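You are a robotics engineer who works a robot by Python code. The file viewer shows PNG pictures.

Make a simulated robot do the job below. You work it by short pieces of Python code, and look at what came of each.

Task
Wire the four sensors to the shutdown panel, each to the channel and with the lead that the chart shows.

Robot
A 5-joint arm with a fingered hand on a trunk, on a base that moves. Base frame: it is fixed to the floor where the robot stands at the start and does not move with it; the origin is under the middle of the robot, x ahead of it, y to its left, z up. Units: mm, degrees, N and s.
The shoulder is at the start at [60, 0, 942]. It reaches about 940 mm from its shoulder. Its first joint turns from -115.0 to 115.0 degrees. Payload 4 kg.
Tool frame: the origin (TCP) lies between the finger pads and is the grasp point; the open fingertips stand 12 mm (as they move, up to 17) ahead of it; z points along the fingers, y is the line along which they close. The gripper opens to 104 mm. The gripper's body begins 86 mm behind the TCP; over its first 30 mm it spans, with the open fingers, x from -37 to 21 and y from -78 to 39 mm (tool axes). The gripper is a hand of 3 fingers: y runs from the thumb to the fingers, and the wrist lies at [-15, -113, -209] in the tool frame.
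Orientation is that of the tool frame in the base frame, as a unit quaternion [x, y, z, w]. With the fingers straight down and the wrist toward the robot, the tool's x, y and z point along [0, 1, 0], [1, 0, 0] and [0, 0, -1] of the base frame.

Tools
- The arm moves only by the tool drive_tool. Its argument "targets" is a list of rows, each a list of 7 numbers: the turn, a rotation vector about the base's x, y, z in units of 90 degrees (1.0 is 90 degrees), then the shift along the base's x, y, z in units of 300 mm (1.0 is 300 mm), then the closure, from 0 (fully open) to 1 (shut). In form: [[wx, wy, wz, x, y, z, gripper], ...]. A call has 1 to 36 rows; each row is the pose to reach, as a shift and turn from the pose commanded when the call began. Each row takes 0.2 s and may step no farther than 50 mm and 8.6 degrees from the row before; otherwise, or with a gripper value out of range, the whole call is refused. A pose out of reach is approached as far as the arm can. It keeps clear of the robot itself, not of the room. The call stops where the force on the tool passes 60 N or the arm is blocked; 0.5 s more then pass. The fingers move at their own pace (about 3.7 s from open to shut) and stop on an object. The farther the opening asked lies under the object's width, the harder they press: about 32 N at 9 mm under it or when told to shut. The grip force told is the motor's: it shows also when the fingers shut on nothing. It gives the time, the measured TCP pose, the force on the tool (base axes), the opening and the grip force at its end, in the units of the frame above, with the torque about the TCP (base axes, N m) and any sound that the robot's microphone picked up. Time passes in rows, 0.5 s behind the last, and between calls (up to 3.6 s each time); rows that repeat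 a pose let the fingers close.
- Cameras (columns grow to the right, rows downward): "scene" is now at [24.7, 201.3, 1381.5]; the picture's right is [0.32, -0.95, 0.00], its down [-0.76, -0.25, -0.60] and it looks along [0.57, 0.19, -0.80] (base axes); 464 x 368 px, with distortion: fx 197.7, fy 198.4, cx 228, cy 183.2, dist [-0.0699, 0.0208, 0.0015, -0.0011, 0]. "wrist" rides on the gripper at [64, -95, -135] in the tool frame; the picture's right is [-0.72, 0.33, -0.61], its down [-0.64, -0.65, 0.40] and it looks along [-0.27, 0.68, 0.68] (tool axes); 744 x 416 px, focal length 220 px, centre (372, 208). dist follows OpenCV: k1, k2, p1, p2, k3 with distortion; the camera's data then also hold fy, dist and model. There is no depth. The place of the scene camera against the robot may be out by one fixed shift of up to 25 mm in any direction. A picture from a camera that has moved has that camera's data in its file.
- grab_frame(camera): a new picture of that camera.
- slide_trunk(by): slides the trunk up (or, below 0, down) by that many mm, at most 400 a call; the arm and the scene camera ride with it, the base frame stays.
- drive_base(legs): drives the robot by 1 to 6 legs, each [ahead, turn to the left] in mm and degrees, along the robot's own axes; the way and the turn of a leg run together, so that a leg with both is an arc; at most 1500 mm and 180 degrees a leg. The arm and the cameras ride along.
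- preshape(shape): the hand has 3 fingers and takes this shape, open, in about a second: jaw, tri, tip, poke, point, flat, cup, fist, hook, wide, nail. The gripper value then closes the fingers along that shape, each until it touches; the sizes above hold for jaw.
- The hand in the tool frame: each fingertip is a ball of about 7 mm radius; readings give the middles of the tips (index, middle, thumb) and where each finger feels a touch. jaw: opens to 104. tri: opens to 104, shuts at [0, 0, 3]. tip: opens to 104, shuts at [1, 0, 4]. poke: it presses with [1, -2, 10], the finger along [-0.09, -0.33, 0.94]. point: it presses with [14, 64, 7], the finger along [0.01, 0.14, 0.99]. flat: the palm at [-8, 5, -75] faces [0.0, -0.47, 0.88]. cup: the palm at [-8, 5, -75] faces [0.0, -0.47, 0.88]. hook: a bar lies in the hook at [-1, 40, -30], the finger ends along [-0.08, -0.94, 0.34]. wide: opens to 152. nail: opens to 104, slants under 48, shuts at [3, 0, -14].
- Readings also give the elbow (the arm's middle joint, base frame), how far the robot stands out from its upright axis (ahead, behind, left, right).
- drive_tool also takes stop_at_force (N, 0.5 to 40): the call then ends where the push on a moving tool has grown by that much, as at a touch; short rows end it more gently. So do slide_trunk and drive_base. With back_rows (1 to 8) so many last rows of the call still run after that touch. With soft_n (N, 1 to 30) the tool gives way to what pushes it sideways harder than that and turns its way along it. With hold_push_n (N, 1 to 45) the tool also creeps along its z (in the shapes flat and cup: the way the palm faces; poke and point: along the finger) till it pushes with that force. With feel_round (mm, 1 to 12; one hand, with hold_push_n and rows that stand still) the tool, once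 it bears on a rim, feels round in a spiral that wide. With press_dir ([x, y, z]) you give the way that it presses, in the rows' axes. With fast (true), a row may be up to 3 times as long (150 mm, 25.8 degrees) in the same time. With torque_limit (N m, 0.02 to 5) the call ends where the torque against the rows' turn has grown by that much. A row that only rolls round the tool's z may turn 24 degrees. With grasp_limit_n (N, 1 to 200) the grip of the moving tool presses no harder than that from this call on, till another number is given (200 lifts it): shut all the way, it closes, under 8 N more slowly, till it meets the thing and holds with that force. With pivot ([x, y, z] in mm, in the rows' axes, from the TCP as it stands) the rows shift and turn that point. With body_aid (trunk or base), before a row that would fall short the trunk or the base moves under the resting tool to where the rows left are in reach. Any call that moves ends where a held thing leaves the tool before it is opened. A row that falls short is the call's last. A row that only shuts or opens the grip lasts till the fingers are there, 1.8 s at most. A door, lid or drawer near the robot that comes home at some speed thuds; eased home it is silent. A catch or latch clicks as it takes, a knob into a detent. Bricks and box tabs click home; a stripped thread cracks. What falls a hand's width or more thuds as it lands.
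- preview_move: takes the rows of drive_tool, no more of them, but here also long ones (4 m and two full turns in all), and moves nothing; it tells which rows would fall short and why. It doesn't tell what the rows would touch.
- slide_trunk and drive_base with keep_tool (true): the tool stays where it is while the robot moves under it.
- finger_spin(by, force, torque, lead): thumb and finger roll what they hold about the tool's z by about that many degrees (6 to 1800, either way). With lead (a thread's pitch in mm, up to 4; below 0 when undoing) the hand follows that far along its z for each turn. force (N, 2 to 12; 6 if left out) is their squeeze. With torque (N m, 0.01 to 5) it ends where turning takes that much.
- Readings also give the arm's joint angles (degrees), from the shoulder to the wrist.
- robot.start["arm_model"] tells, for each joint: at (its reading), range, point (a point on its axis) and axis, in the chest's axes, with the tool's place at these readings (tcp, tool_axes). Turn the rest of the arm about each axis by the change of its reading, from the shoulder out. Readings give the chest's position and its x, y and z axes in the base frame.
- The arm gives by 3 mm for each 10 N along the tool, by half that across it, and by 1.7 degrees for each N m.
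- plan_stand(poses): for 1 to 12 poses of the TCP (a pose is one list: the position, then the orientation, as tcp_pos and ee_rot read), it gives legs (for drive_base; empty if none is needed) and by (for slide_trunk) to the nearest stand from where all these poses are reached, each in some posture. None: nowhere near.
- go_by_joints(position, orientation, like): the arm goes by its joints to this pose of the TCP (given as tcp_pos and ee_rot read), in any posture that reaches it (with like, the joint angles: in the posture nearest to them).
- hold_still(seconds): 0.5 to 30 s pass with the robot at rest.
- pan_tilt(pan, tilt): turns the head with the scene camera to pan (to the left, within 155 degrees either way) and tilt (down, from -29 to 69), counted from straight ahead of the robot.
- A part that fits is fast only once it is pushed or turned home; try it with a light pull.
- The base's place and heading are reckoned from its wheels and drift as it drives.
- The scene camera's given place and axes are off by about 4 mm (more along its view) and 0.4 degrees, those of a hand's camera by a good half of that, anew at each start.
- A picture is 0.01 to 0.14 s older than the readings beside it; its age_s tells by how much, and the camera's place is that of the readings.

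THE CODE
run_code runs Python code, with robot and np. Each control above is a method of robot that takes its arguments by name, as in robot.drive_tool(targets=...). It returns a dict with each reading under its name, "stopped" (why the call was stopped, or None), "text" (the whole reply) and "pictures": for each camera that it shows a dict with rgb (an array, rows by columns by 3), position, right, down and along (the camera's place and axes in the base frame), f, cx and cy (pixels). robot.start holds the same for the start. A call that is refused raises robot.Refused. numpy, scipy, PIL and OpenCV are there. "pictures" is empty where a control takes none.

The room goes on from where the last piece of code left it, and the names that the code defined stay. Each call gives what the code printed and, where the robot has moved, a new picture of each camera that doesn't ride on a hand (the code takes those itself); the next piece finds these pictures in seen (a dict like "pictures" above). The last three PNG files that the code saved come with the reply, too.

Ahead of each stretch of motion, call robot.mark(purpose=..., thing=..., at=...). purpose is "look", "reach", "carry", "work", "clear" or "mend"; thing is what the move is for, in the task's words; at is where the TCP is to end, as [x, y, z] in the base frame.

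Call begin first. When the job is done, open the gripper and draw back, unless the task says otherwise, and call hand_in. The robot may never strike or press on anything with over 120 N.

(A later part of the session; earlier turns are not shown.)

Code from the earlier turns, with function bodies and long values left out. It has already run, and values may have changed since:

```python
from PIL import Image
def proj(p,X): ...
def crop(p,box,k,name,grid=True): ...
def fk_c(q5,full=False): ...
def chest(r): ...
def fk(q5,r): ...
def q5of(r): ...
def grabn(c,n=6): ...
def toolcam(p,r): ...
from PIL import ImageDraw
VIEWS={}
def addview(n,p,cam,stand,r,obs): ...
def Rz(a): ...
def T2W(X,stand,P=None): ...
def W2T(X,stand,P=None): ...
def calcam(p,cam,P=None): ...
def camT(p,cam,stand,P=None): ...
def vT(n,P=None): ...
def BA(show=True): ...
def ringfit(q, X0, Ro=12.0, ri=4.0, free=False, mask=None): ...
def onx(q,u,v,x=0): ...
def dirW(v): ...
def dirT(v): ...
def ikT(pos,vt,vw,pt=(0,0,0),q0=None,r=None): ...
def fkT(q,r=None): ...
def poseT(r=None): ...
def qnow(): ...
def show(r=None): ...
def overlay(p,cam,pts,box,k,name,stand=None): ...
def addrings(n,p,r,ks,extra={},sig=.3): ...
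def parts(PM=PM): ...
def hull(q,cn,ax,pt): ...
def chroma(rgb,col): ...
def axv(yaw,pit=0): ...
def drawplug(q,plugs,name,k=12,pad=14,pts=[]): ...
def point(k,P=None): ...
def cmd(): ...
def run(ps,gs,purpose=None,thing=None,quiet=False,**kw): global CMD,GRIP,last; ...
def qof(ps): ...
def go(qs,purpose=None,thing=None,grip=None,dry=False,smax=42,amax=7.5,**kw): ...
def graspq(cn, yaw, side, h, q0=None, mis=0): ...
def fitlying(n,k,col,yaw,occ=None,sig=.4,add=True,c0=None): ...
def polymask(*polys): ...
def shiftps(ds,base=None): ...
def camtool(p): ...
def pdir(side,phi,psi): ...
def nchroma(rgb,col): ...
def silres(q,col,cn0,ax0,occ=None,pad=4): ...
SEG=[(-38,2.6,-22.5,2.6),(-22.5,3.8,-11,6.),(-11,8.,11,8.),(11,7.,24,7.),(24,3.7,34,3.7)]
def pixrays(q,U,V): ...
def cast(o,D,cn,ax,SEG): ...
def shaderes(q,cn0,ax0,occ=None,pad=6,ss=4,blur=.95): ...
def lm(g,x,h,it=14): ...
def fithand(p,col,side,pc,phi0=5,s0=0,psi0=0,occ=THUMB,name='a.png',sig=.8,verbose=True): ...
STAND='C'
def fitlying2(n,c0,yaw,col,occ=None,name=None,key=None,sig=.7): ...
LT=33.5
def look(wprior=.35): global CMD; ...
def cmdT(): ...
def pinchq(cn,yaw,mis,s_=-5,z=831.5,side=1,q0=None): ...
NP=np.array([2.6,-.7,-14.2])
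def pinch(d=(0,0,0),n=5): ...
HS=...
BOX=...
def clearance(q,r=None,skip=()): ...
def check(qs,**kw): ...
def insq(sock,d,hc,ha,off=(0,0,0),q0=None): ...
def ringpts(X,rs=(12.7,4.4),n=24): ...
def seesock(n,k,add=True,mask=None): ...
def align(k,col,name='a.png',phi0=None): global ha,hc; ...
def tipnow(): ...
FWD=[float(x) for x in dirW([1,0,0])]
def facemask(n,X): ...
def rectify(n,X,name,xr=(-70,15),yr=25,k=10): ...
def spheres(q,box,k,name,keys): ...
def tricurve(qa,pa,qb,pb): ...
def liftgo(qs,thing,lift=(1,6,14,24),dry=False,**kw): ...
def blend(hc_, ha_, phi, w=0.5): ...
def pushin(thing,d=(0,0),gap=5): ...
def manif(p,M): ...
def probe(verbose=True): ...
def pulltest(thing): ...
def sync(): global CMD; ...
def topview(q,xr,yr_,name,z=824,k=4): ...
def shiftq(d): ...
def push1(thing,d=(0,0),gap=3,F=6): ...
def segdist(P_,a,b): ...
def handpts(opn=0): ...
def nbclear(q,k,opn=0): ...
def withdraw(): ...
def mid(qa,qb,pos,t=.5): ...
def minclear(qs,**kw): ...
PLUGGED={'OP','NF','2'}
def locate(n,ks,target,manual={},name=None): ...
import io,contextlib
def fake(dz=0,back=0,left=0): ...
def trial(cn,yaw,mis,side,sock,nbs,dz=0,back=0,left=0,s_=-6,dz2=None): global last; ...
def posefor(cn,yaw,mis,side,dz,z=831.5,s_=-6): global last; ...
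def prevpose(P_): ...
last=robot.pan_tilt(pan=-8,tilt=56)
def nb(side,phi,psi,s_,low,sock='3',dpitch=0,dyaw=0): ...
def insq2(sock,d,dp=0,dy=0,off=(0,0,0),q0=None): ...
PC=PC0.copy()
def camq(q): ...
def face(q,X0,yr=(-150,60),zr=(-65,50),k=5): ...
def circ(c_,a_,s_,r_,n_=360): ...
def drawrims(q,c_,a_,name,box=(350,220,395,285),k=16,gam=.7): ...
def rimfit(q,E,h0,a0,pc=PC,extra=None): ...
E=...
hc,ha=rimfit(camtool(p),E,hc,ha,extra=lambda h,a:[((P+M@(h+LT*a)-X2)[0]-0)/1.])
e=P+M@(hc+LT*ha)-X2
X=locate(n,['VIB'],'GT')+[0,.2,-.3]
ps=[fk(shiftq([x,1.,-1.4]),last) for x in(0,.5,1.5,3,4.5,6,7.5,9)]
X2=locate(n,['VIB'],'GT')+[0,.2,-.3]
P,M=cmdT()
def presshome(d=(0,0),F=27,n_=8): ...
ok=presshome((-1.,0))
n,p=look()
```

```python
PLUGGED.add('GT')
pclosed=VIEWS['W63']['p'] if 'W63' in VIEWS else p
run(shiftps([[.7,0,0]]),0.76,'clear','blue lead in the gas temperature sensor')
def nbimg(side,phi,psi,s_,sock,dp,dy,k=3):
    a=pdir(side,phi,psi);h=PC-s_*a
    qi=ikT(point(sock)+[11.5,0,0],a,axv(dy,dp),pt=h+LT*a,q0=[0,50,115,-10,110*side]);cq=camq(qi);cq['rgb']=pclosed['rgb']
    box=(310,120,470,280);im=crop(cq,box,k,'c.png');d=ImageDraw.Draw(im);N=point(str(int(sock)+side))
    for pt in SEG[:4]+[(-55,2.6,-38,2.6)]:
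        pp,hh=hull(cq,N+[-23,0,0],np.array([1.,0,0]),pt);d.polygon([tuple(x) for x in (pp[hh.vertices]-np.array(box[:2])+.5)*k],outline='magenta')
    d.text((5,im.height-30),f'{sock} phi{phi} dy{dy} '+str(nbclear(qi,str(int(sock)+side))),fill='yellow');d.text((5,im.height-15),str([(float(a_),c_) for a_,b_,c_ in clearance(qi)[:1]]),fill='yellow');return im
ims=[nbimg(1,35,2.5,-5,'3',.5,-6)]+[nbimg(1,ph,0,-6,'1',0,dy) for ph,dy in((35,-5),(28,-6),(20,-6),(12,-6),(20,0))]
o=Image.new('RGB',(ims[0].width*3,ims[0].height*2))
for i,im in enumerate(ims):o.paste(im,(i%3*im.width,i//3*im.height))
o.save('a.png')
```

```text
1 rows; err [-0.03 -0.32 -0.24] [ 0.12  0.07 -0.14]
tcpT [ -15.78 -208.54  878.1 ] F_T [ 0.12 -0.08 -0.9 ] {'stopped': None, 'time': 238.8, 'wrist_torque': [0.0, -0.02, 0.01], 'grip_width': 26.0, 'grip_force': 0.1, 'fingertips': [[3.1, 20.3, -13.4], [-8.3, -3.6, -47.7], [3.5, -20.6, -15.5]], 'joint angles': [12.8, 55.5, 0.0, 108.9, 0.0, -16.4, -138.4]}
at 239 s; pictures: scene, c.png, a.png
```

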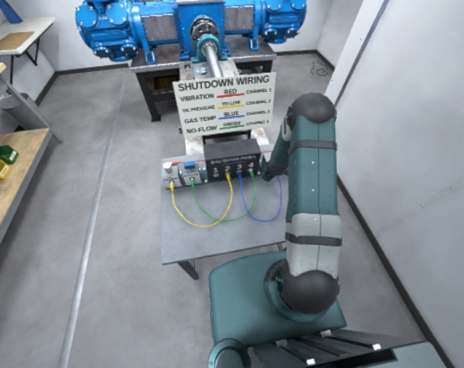

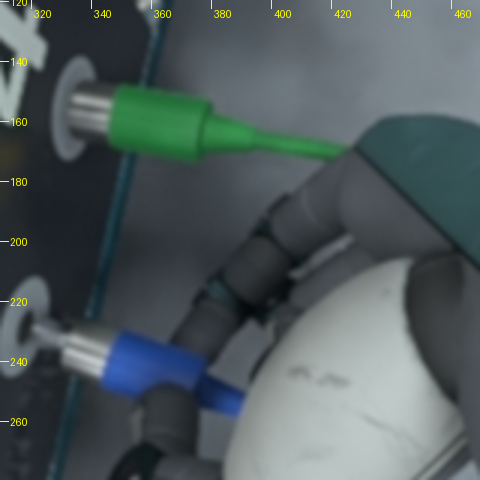

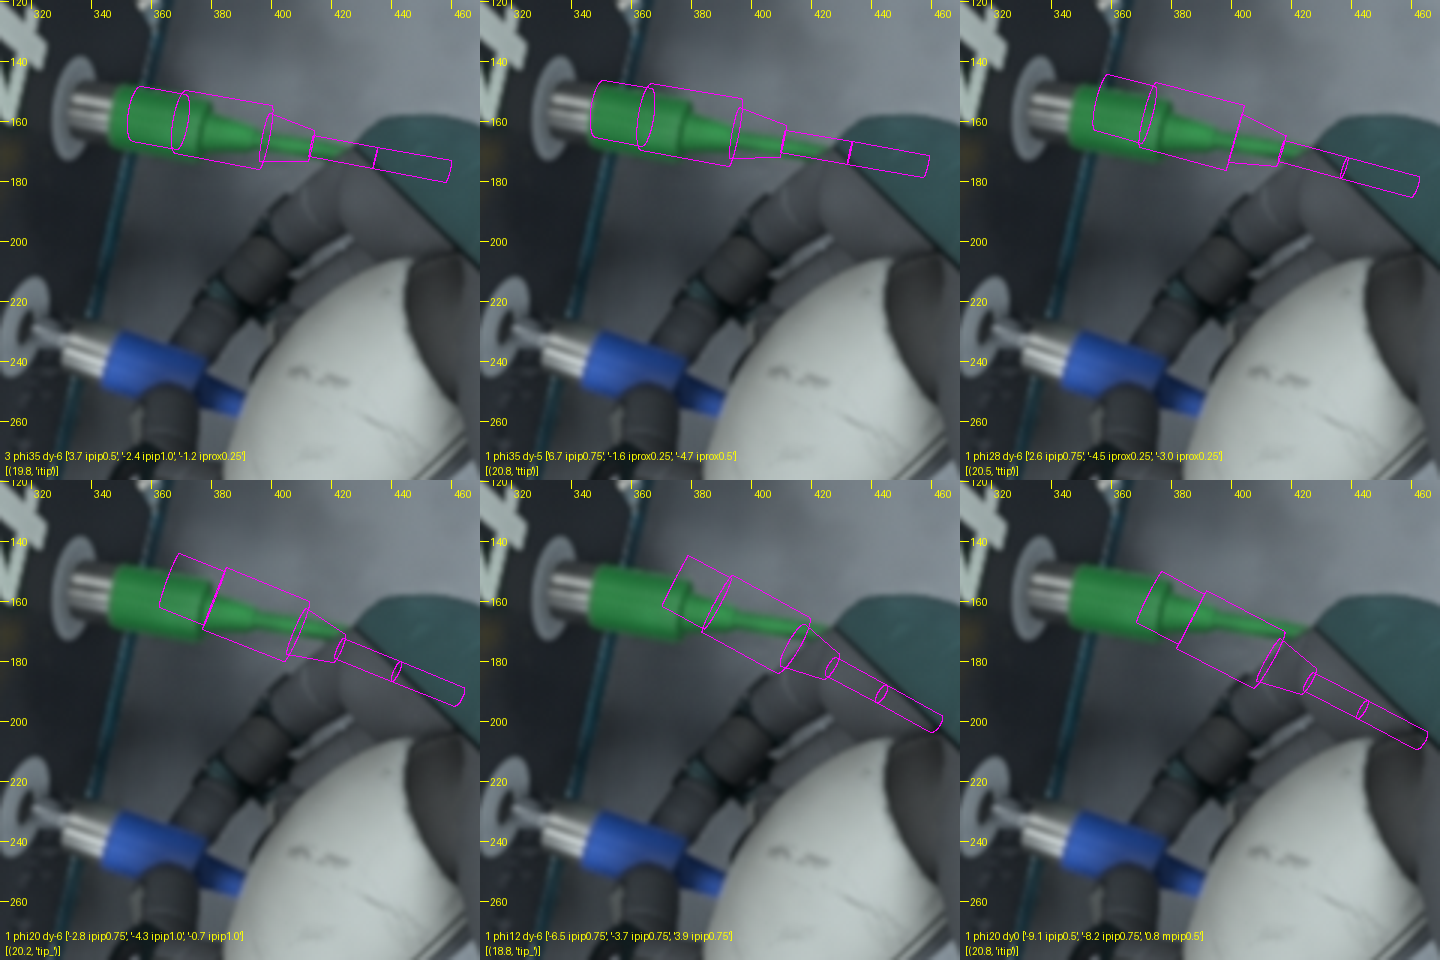

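```python
cr=np.array([162,302.5,828.])
def pinchq2(cn,yaw,mis,rho,s_=-5,z=831.5,side=1,q0=None):
    pos=cn+s_*axv(yaw);return ikT([pos[0],pos[1],z],[0,1,0],axv(yaw-90*side+mis,rho),pt=NP,q0=[-23,80,40,15,30] if q0 is None else q0)
sv=last
try:
    for dz in(0,-100,-200):
        last=fake(dz);q=pinchq2(cr,89,0,0);print(dz,np.round(q));last=sv
    last=fake(-200)
    for mis in(5,0,-4,-8,-12):
        for rho in(0,-7,-14):
            q=pinchq2(cr,89,mis,rho,z=829);a_=fkT(q)[1].T@axv(89+mis)
            print(mis,rho,np.round(q),'phi',round(np.degrees(np.arctan2(a_[2],a_[0]))),[(float(a),b,c) for a,b,c in clearance(q,skip=('table',))])
finally:last=sv
ps_=grabn('scene',16);crop(ps_,(155,125,275,190),12,'a.png')
```

```text
0 [-24.  97.  23.  18.  30.]
-100 [-24.  78.  46.  16.  30.]
-200 [-24.  66.  52.  21.  30.]
5 0 [-24.  68.  48.  25.  23.] phi 14 [(-6.2, 'cyl', 'cam'), (-0.4, 'nfbox', 'wr0_9'), (8.7, 'sNF', 'wr1_9')]
5 -7 [-24.  75.  32.  42.  23.] phi 12 [(-2.2, 'chart0', 'wrist'), (12.1, 'cyl', 'cam'), (18.1, 'chart1', 'wrist')]
IK residual 13.3 [-24.46  83.92  12.29  57.62  23.29]
5 -14 [-24.  84.  12.  58.  23.] phi 10 [(-7.9, 'chart0', 'wrist'), (7.8, 'chart1', 'wrist'), (18.5, 'cyl', 'cam')]
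0 0 [-24.  66.  52.  21.  30.] phi 19 [(-5.3, 'nfbox', 'wr0_8'), (-4.0, 'cyl', 'cam'), (2.3, 'sNF', 'wr1_8')]
0 -7 [-24.  72.  38.  37.  29.] phi 16 [(1.9, 'chart0', 'wrist'), (13.0, 'nfbox', 'wr0_8'), (15.1, 'cyl', 'cam')]
IK residual 8.1 [-24.32  84.07  12.29  57.05  29.24]
0 -14 [-24.  84.  12.  57.  29.] phi 13 [(-9.3, 'chart0', 'wrist'), (7.6, 'chart1', 'wrist'), (23.2, 'panel', 'fore')]
-4 0 [-24.  65.  55.  17.  35.] phi 23 [(-11.0, 'nfbox', 'wr0_8'), (-4.6, 'sNF', 'wr1_8'), (-3.2, 'cyl', 'cam')]
-4 -7 [-24.  70.  42.  33.  35.] phi 19 [(6.2, 'nfbox', 'wr0_8'), (6.9, 'chart0', 'wrist'), (15.9, 'sNF', 'wr1_8')]
IK residual 3.4 [-24.22  84.22  12.29  56.49  33.96]
-4 -14 [-24.  84.  12.  56.  34.] phi 15 [(-10.3, 'chart0', 'wrist'), (7.8, 'chart1', 'wrist'), (21.6, 'panel', 'fore')]
-8 0 [-24.  64.  59.  13.  40.] phi 27 [(-17.3, 'nfbox', 'wrist'), (-11.2, 'sNF', 'wr1_8'), (-3.3, 'cyl', 'cam')]
-8 -7 [-24.  68.  47.  29.  40.] phi 23 [(-0.9, 'nfbox', 'wr0_8'), (8.8, 'sNF', 'wr1_8'), (12.6, 'sOP', 'wr2_9')]
-8 -14 [-24.  79.  22.  51.  39.] phi 18 [(-9.6, 'chart0', 'wrist'), (10.1, 'chart1', 'wrist'), (23.2, 'nfbox', 'fore')]
-12 0 [-24.  63.  62.   7.  46.] phi 32 [(-26.7, 'nfbox', 'wrist'), (-12.0, 'sNF', 'wr1_7'), (-4.8, 'cyl', 'cam')]
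-12 -7 [-24.  66.  52.  23.  45.] phi 27 [(-8.2, 'nfbox', 'wr0_8'), (0.7, 'sNF', 'wr1_8'), (8.0, 'sOP', 'wr2_9')]
-12 -14 [-24.  74.  33.  43.  44.] phi 21 [(-4.3, 'chart0', 'wrist'), (15.7, 'nfbox', 'wr0_8'), (17.2, 'chart1', 'wrist')]
at 239 s; pictures: a.png
```

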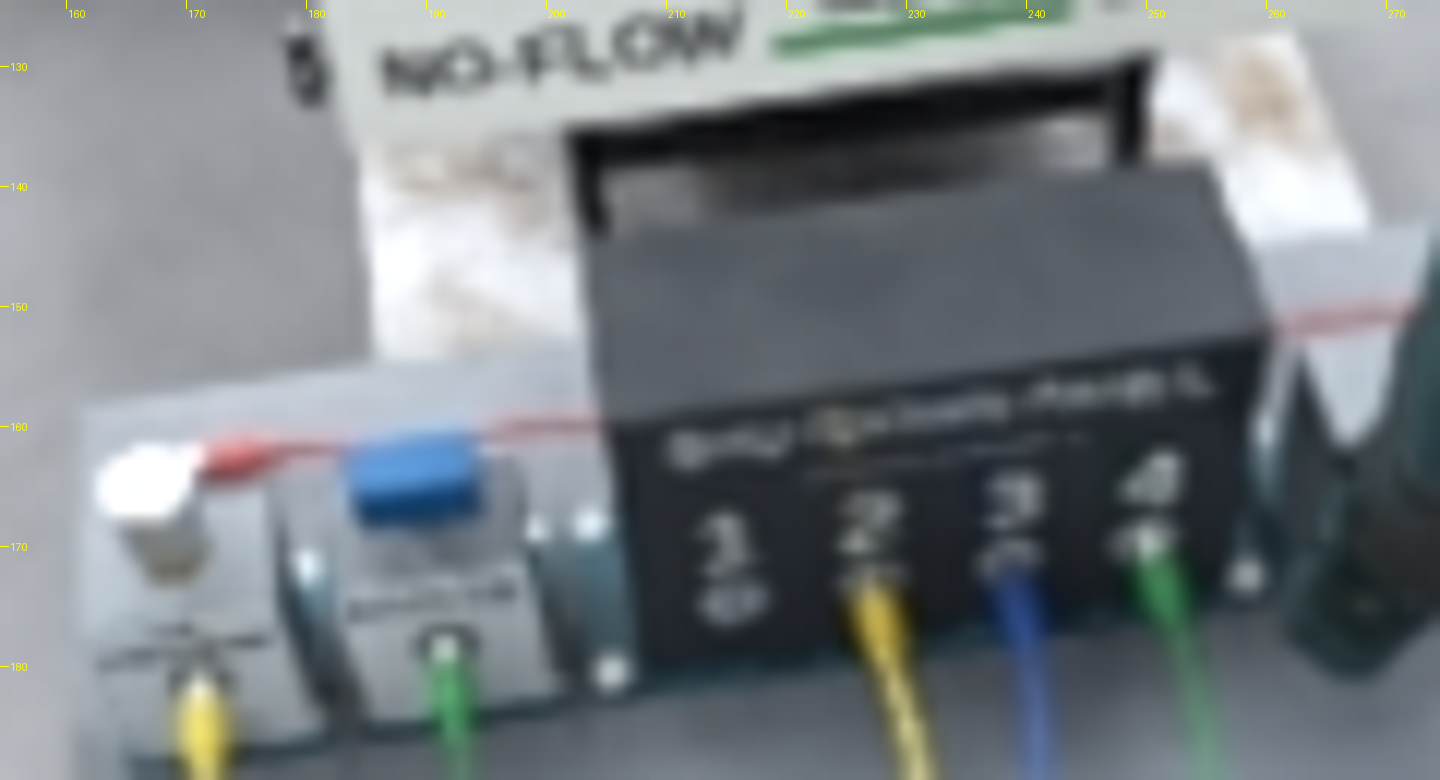

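```python
def drawarm(ps_,box,k,name,r=None):
    r=r or last;q=q5of(r);cq=camT(ps_,'scene',STAND);im=crop(ps_,box,k,name);im0=im.copy();d=ImageDraw.Draw(im)
    P,M=fkT(q,r);c_,C=chest(r);jp=fk_c(q,True)[2];el,wr=[W2T(c_+C@jp[i],STAND) for i in(2,3)]
    L=[(P+M@np.array(HS[k_][:3],float),HS[k_][3],'cyan') for k_ in HS if k_ in('cam','brk','wrist') or k_.startswith('wr0') or k_.startswith('wr2')]+[(wr+(el-wr)*t,52,'magenta') for t in(.25,.5,.75,1)]
    for X_,r_,col in L:
        u=proj(cq,X_)[0];v=X_-cq['position'];v/=np.linalg.norm(v);pts=proj(cq,circ(X_,v,0,r_,24));d.polygon([tuple(x) for x in (pts-box[:2]+.5)*k],outline=col)
    o=Image.new('RGB',(im.width*2,im.height));o.paste(im0,(0,0));o.paste(im,(im.width,0));o.save(name)
drawarm(ps_,(240,85,340,205),7,'a.png')
sv=last
try:
    for left in(0,80,160,240,400,550):
        last=sv;last=fake(-200,0,left);az=np.degrees(np.arctan2(310-left,738))
        for mis in(0,-12):
            for rho in(0,-7,-14):
                with contextlib.redirect_stdout(io.StringIO()):q=pinchq2(cr,89,mis,rho,z=829,q0=[-az,70,45,25,az])
                a_=fkT(q)[1].T@axv(89+mis)
                print(left,mis,rho,np.round(q),'phi',round(np.degrees(np.arctan2(a_[2],a_[0]))),[(float(a),b,c) for a,b,c in clearance(q,skip=('table',))])
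finally:last=sv
```

```text
0 0 0 [-24.  66.  52.  21.  30.] phi 19 [(-5.3, 'nfbox', 'wr0_8'), (-4.0, 'cyl', 'cam'), (2.3, 'sNF', 'wr1_8')]
0 0 -7 [-24.  72.  38.  37.  29.] phi 16 [(1.9, 'chart0', 'wrist'), (13.0, 'nfbox', 'wr0_8'), (15.1, 'cyl', 'cam')]
0 0 -14 [-24.  84.  12.  57.  29.] phi 13 [(-9.3, 'chart0', 'wrist'), (7.6, 'chart1', 'wrist'), (23.2, 'panel', 'fore')]
0 -12 0 [-24.  63.  62.   7.  46.] phi 32 [(-26.7, 'nfbox', 'wrist'), (-12.0, 'sNF', 'wr1_7'), (-4.8, 'cyl', 'cam')]
0 -12 -7 [-24.  66.  52.  23.  45.] phi 27 [(-8.2, 'nfbox', 'wr0_8'), (0.7, 'sNF', 'wr1_8'), (8.0, 'sOP', 'wr2_9')]
0 -12 -14 [-24.  74.  33.  43.  44.] phi 21 [(-4.3, 'chart0', 'wrist'), (15.7, 'nfbox', 'wr0_8'), (17.2, 'chart1', 'wrist')]
80 0 0 [-19.  61.  61.  18.  23.] phi 14 [(-4.7, 'nfbox', 'wr0_8'), (-1.2, 'cyl', 'cam'), (7.3, 'sOP', 'wr2_9')]
80 0 -7 [-19.  65.  51.  32.  22.] phi 12 [(6.6, 'chart0', 'wrist'), (16.6, 'nfbox', 'wr0_8'), (17.4, 'cyl', 'cam')]
80 0 -14 [-19.  73.  33.  49.  22.] phi 9 [(-6.6, 'chart0', 'wrist'), (5.7, 'chart1', 'wrist'), (36.3, 'chart2', 'wrist')]
80 -12 0 [-19.  59.  69.   9.  38.] phi 25 [(-14.2, 'nfbox', 'wrist'), (-8.7, 'sNF', 'wr1_8'), (-2.9, 'sOP', 'wr2_9')]
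80 -12 -7 [-19.  62.  59.  23.  38.] phi 21 [(-1.1, 'nfbox', 'wr0_8'), (7.7, 'sNF', 'wr2_8'), (9.0, 'sOP', 'wr2_9')]
80 -12 -14 [-19.  67.  46.  40.  37.] phi 16 [(-2.0, 'chart0', 'wrist'), (15.2, 'chart1', 'wrist'), (23.7, 'nfbox', 'wr0_8')]
160 0 0 [-13.  58.  67.  17.  15.] phi 9 [(3.5, 'nfbox', 'wr0_8'), (4.7, 'cyl', 'wr0_10'), (7.0, 'sOP', 'wr2_9')]
160 0 -7 [-13.  61.  58.  30.  15.] phi 8 [(13.8, 'chart0', 'wrist'), (17.6, 'cyl', 'wr0_10'), (22.6, 'nfbox', 'wr0_8')]
160 0 -14 [-13.  67.  45.  45.  15.] phi 6 [(2.0, 'chart0', 'wrist'), (11.6, 'chart1', 'wrist'), (35.1, 'cyl', 'fore')]
160 -12 0 [-13.  56.  72.  10.  30.] phi 19 [(-12.0, 'nfbox', 'wr0_7'), (-2.3, 'sOP', 'wr2_9'), (-1.9, 'sNF', 'wr2_8')]
160 -12 -7 [-13.  59.  64.  24.  30.] phi 16 [(8.6, 'nfbox', 'wr0_7'), (10.7, 'cyl', 'wr0_10'), (12.0, 'sNF', 'wr2_8')]
160 -12 -14 [-13.  64.  52.  39.  29.] phi 13 [(3.3, 'chart0', 'wrist'), (16.7, 'chart1', 'wrist'), (27.6, 'cyl', 'wr0_9')]
240 0 0 [-7. 56. 70. 17.  8.] phi 5 [(-2.7, 'cyl', 'wr0_10'), (8.0, 'sOP', 'wr2_9'), (12.8, 'nfbox', 'wr0_7')]
240 0 -7 [-7. 59. 61. 29.  8.] phi 4 [(16.2, 'cyl', 'wr0_10'), (22.6, 'chart0', 'wrist'), (23.8, 'sOP', 'wr2_9')]
240 0 -14 [-7. 64. 50. 43.  7.] phi 3 [(11.1, 'chart0', 'wrist'), (18.9, 'chart1', 'wrist'), (33.5, 'cyl', 'fore')]
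240 -12 0 [-7. 55. 74. 12. 22.] phi 14 [(-7.6, 'cyl', 'wr0_10'), (-0.2, 'sOP', 'wr2_9'), (0.3, 'nfbox', 'wr0_7')]
240 -12 -7 [-7. 57. 66. 25. 22.] phi 12 [(8.8, 'cyl', 'wr0_9'), (15.2, 'sOP', 'wr2_8'), (17.7, 'nfbox', 'wr0_7')]
240 -12 -14 [-7. 62. 55. 39. 22.] phi 9 [(10.3, 'chart0', 'wrist'), (20.8, 'chart1', 'wrist'), (27.0, 'cyl', 'wr0_9')]
400 0 0 [ 5. 56. 69. 17. -8.] phi -5 [(-6.4, 'cyl', 'wr0_9'), (9.4, 'sOP', 'wr2_9'), (25.3, 'sNF', 'wr2_8')]
400 0 -7 [ 5. 59. 60. 30. -7.] phi -4 [(12.6, 'cyl', 'wr0_9'), (25.5, 'sOP', 'wr2_9'), (37.0, 'sNF', 'wr2_8')]
400 0 -14 [ 5. 65. 48. 44. -7.] phi -3 [(30.0, 'chart0', 'wrist'), (32.2, 'cyl', 'fore'), (35.6, 'chart1', 'wrist')]
400 -12 0 [ 5. 56. 71. 17.  7.] phi 4 [(-9.7, 'cyl', 'wr0_9'), (5.2, 'sOP', 'wr2_9'), (18.0, 'sNF', 'wr2_7')]
400 -12 -7 [ 5. 59. 62. 29.  7.] phi 3 [(8.5, 'cyl', 'wr0_9'), (21.2, 'sOP', 'wr2_9'), (30.9, 'sNF', 'wr2_8')]
400 -12 -14 [ 5. 64. 50. 43.  7.] phi 3 [(26.2, 'chart0', 'wrist'), (30.0, 'cyl', 'wr0_9'), (33.0, 'chart1', 'wrist')]
550 0 0 [ 16.  61.  60.  20. -21.] phi -13 [(-6.1, 'cyl', 'wr0_9'), (9.8, 'sOP', 'wr2_9'), (39.1, 'sNF', 'wr2_8')]
550 0 -7 [ 16.  66.  48.  35. -21.] phi -11 [(12.8, 'cyl', 'wr0_9'), (26.0, 'sOP', 'wr2_9'), (46.4, 'sNF', 'wr2_8')]
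550 0 -14 [ 16.  76.  27.  53. -21.] phi -9 [(26.0, 'cyl', 'fore'), (42.1, 'sOP', 'wr2_9'), (48.5, 'chart0', 'wrist')]
550 -12 0 [16. 62. 58. 23. -7.] phi -4 [(-5.5, 'cyl', 'wr0_8'), (9.3, 'sOP', 'wr2_9'), (32.7, 'sNF', 'wr2_7')]
550 -12 -7 [16. 67. 46. 37. -7.] phi -3 [(12.9, 'cyl', 'wr0_9'), (24.8, 'sOP', 'wr2_9'), (42.6, 'sNF', 'wr2_8')]
550 -12 -14 [16. 77. 25. 55. -7.] phi -3 [(25.3, 'cyl', 'fore'), (40.3, 'sOP', 'wr2_9'), (41.7, 'chart0', 'wrist')]
at 239 s; pictures: a.png
```

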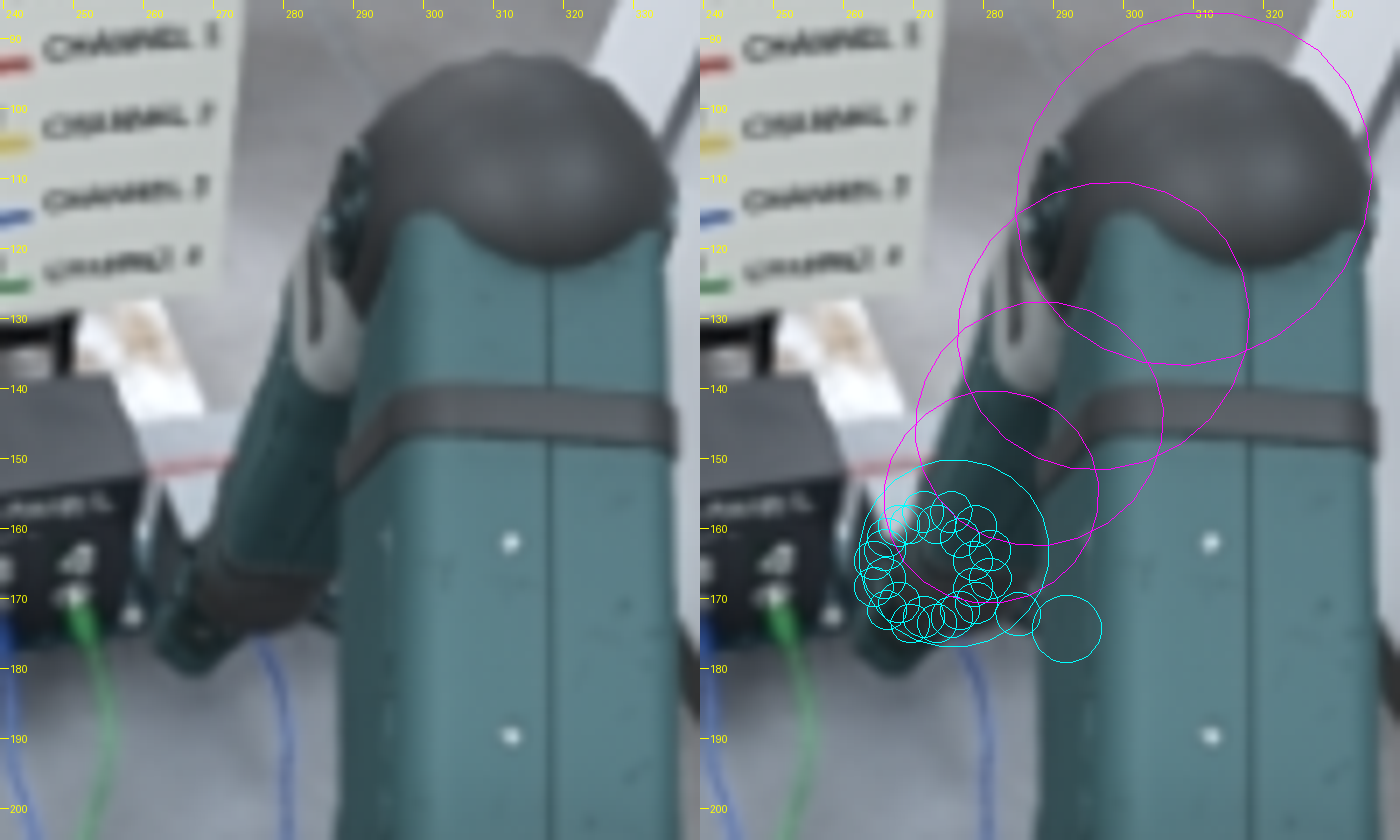

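```python
print([(k,v['cam'],v['stand'],np.round(q5of(v['r'])).tolist() if v['r'] is not None else None) for k,v in VIEWS.items() if v['cam']=='scene'])
for k,v in VIEWS.items():
    if v['cam']=='wrist':
        cq=vT(k);o=[]
        for nm,X_ in(('chbl',[132,211,1029]),('nfb',[32,205,955]),('cyl',[28,305,965])):
            u=proj(cq,np.array(X_,float))[0];dd=(X_-cq['position'])@cq['along']
            if dd>20 and 0<u[0]<744 and 0<u[1]<416 and not(u[0]>380 and u[1]>160):o.append((nm,np.round(u).tolist(),round(dd)))
        if o:print(k,np.round(cq['position']),o)
```

```text
[('S3', 'scene', 'A', [2.0, -13.0, 104.0, 52.0, 0.0]), ('S4', 'scene', 'B', [2.0, -13.0, 104.0, 52.0, -0.0]), ('S17', 'scene', 'C', [-31.0, 12.0, 114.0, 14.0, 24.0]), ('S15', 'scene', 'B', [29.0, 22.0, 112.0, 9.0, -0.0])]
W4 [-348.   30. 1237.] [('chbl', [300.0, 10.0], 399), ('nfb', [258.0, 62.0], 386), ('cyl', [200.0, 6.0], 344)]
W16 [-320.  275. 1038.] [('chbl', [551.0, 64.0], 315), ('nfb', [507.0, 130.0], 300), ('cyl', [453.0, 79.0], 293)]
W17 [-192.  270. 1037.] [('chbl', [561.0, 73.0], 226), ('cyl', [422.0, 97.0], 205)]
W18 [-191.  270. 1037.] [('chbl', [561.0, 73.0], 226), ('cyl', [422.0, 96.0], 204)]
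W19 [-168.  278.  969.] [('nfb', [577.0, 88.0], 145)]
W20 [-168.  278.  965.] [('nfb', [584.0, 82.0], 142)]
W21 [-168.  278.  994.] [('nfb', [544.0, 122.0], 163), ('cyl', [433.0, 40.0], 155)]
W22 [ -53.  260. 1041.] [('cyl', [138.0, 184.0], 82)]
W23 [ -32.  265. 1042.] [('cyl', [188.0, 204.0], 81)]
W24 [ -31.  262. 1041.] [('cyl', [187.0, 214.0], 80)]
W25 [ -28.  262. 1042.] [('cyl', [194.0, 217.0], 81)]
W26 [ -23.  259. 1041.] [('cyl', [207.0, 232.0], 81)]
W27 [ -20.  259. 1042.] [('cyl', [215.0, 235.0], 82)]
W28 [ -15.  261. 1043.] [('cyl', [229.0, 238.0], 83)]
W29 [ -19.  263. 1042.] [('cyl', [222.0, 228.0], 82)]
W30 [-233.  267. 1036.] [('chbl', [539.0, 37.0], 250), ('nfb', [498.0, 130.0], 235), ('cyl', [418.0, 79.0], 232)]
W31 [-226.  274.  968.] [('nfb', [571.0, 72.0], 180)]
W32 [-226.  274.  965.] [('nfb', [574.0, 68.0], 179)]
W33 [ -56.  174. 1042.] [('nfb', [167.0, 158.0], 92), ('cyl', [44.0, 378.0], 89)]
W34 [ -30.  175. 1045.] [('nfb', [207.0, 190.0], 91)]
W35 [ -23.  171. 1045.] [('nfb', [227.0, 211.0], 93)]
W36 [ -22.  170. 1045.] [('nfb', [227.0, 212.0], 93)]
W37 [ -17.  170. 1045.] [('nfb', [238.0, 218.0], 93)]
W38 [ -19.  173. 1045.] [('nfb', [236.0, 209.0], 92)]
W44 [-155.   10. 1019.] [('cyl', [686.0, 144.0], 199)]
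W45 [-155.   10. 1019.] [('cyl', [685.0, 144.0], 199)]
W46 [-132.   10. 1025.] [('cyl', [704.0, 116.0], 184)]
W47 [-130.   12. 1025.] [('cyl', [702.0, 116.0], 183)]
W48 [-121.   13. 1024.] [('cyl', [706.0, 104.0], 177)]
W49 [-117.   11. 1024.] [('cyl', [706.0, 98.0], 176)]
W50 [-117.   13. 1023.] [('cyl', [709.0, 100.0], 175)]
W58 [-385.  219. 1026.] [('nfb', [471.0, 60.0], 329), ('cyl', [405.0, 57.0], 349)]
W59 [-385.  221.  981.] [('nfb', [479.0, 21.0], 299), ('cyl', [405.0, 20.0], 319)]
W60 [-389.  217.  960.] [('nfb', [478.0, 2.0], 290), ('cyl', [403.0, 4.0], 311)]
W61 [-388.  216.  957.] [('cyl', [402.0, 2.0], 309)]
at 239 s; pictures: none, as the robot has not moved
```

```python
import itertools
def drawbox(nv,keys,box,k):
    cq=vT(nv);im=crop(cq,box,k,'c.png');d=ImageDraw.Draw(im)
    for kk in keys:
        b=np.array(BOX[kk] if isinstance(kk,str) else kk,float).reshape(3,2);cs=list(itertools.product((0,1),repeat=3))
        for a_,b_ in itertools.combinations(cs,2):
            if sum(x!=y for x,y in zip(a_,b_))==1:
                u=proj(cq,np.array([[b[i,a_[i]] for i in range(3)],[b[i,b_[i]] for i in range(3)]]));d.line([tuple(x) for x in (u-box[:2]+.5)*k],fill='magenta')
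    return im
drawbox('W17',['cyl','nfbox','sOP','sNF','chart0'],(340,0,744,230),3).save('a.png')
drawbox('W34',['cyl','nfbox','sOP','sNF','chart0'],(0,0,420,416),3).save('b.png')
drawbox('W23',['cyl','nfbox','sOP','sNF','chart0'],(0,0,420,416),3).save('c.png')
```

```text
at 239 s; pictures: a.png, b.png, c.png
```

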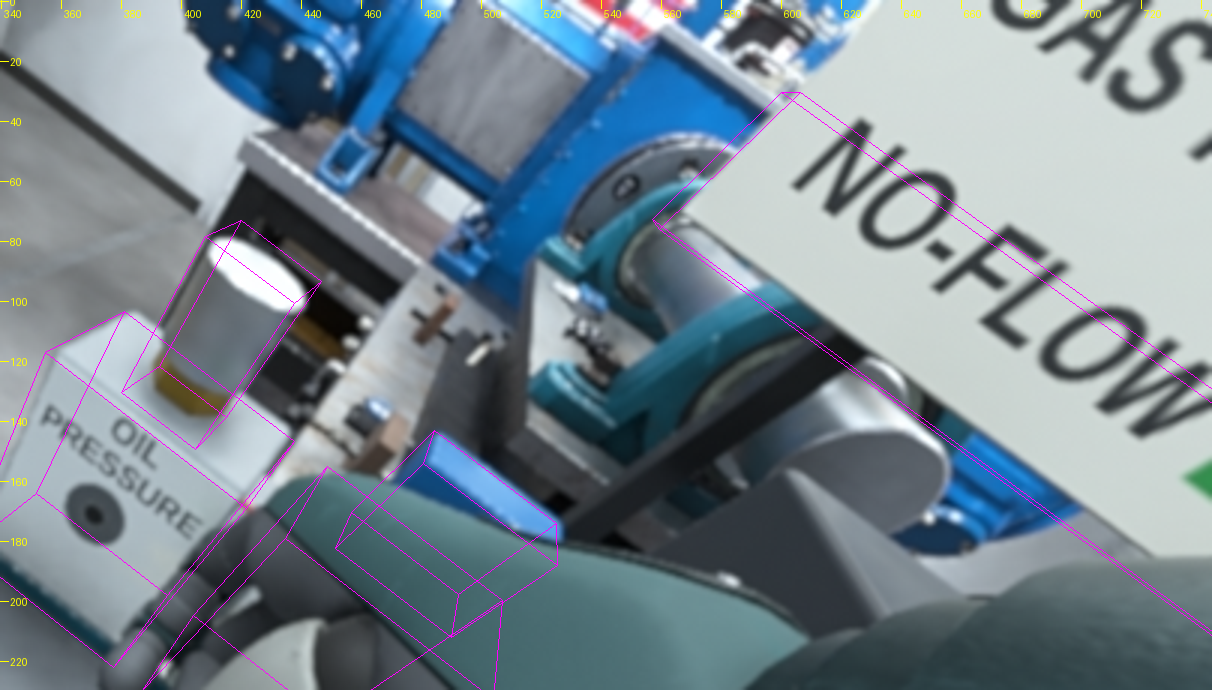

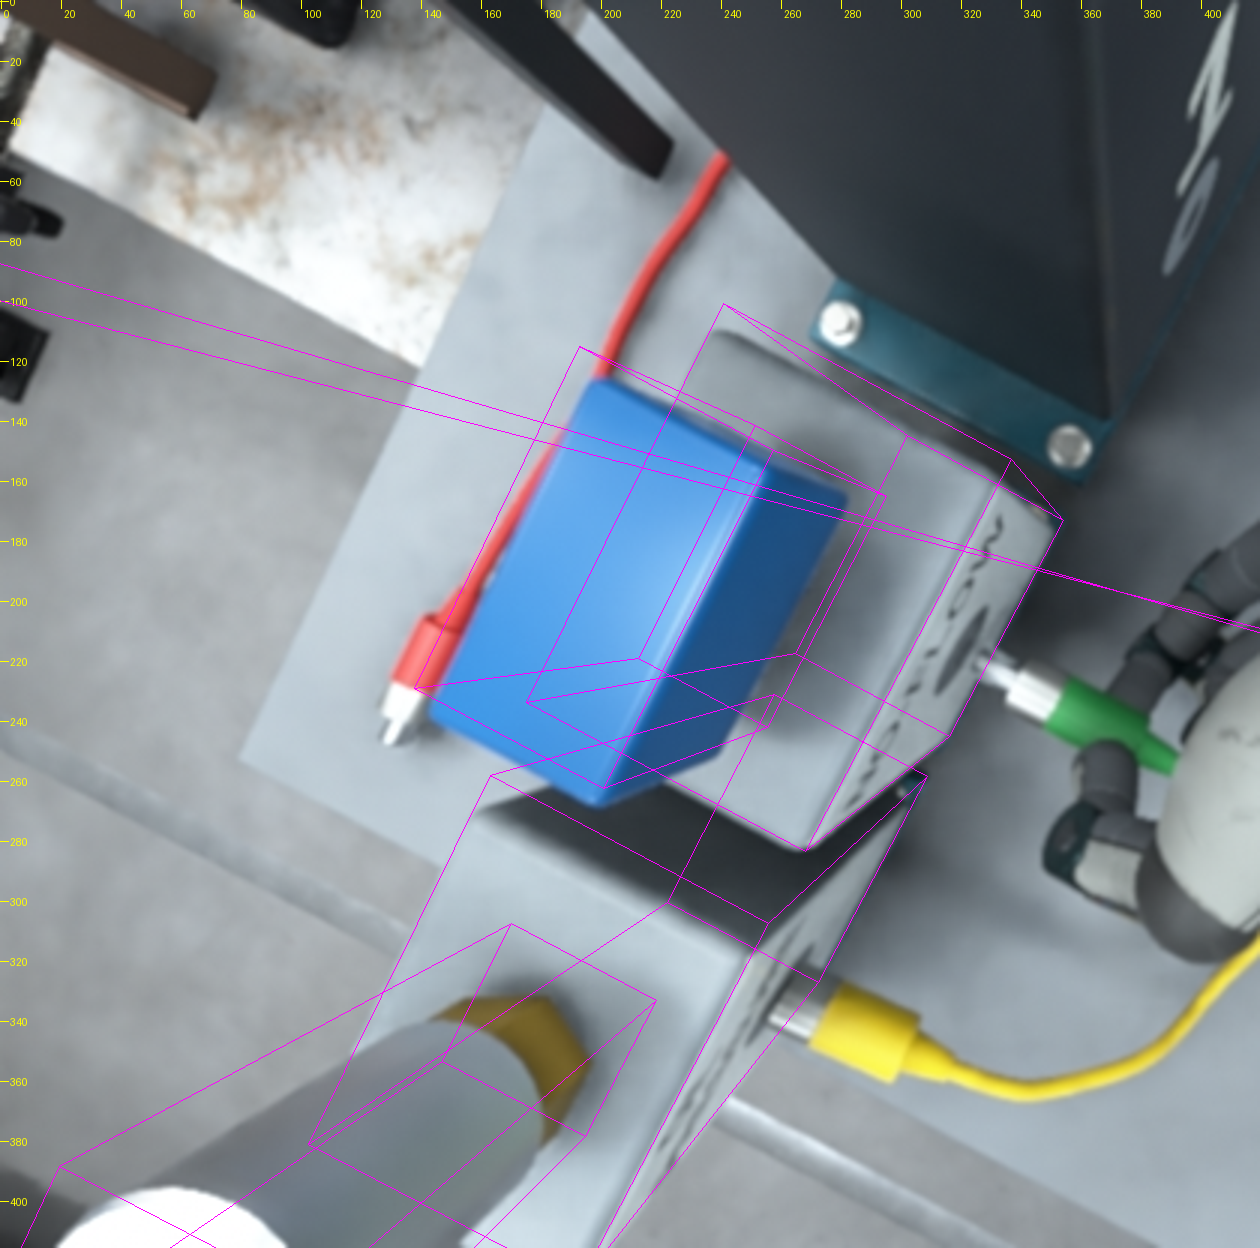

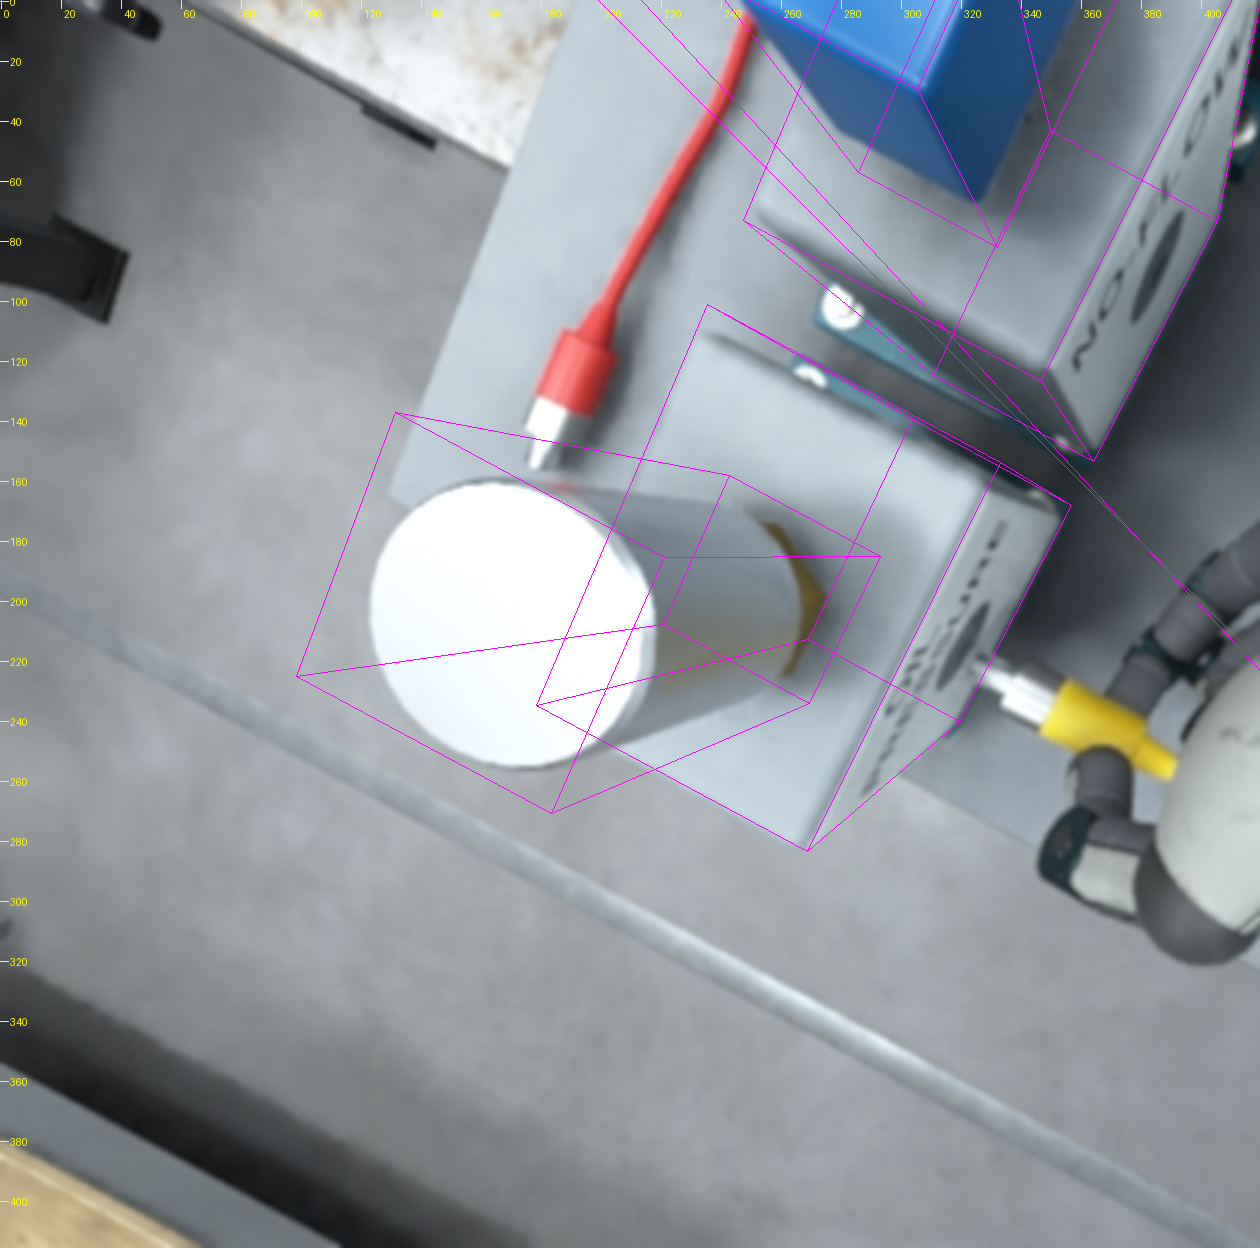

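```python
def armview(nv,k=5,half=55):
    v=VIEWS[nv];r=v['r'];cq=calcam(v['p'],'scene');q=q5of(r);P,M=fk(q,r);c_,C=chest(r);jp=fk_c(q,True)[2];el,wr=[c_+C@jp[i] for i in(2,3)]
    u=proj(cq,wr*.75+P*.25)[0];box=tuple(int(x) for x in(u[0]-half,u[1]-half,u[0]+half,u[1]+half));im=crop(v['p'],box,k,'c.png');im0=im.copy();d=ImageDraw.Draw(im)
    for X_,r_,col in [(P+M@np.array(HS[k_][:3],float),HS[k_][3],'cyan') for k_ in HS if k_ in('cam','brk')]+[(wr,52,'cyan'),(wr,40,'yellow')]:
        w=X_-cq['position'];w/=np.linalg.norm(w);pts=proj(cq,circ(X_,w,0,r_,24));d.polygon([tuple(x) for x in (pts-box[:2]+.5)*k],outline=col)
    for s_ in(45,70,92):
        pts=proj(cq,circ(wr,M@np.array([0,.602,.799]),s_,44,24));d.polygon([tuple(x) for x in (pts-box[:2]+.5)*k],outline='magenta')
    o=Image.new('RGB',(im.width*2,im.height));o.paste(im0,(0,0));o.paste(im,(im.width,0));return o
ims=[armview('S17',5,65),armview('S15',8,40)]
o=Image.new('RGB',(1300,1290));o.paste(ims[0],(0,0));o.paste(ims[1],(0,650));o.save('a.png')
armview('S4',5,65).save('b.png')
ims=[]
for nv in('W4','W16','W17','W30'):
    u=proj(vT(nv),np.array([132,211,1029.]))[0];ims.append(crop(VIEWS[nv]['p'],(int(u[0]-15),max(0,int(u[1]-15)),int(u[0]+15),max(0,int(u[1]-15))+30),12,'c.png'))
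o=Image.new('RGB',(1440,360))
for i,im in enumerate(ims):o.paste(im,(i*360,0))
o.save('c.png')
```

```text
at 239 s; pictures: a.png, b.png, c.png
```

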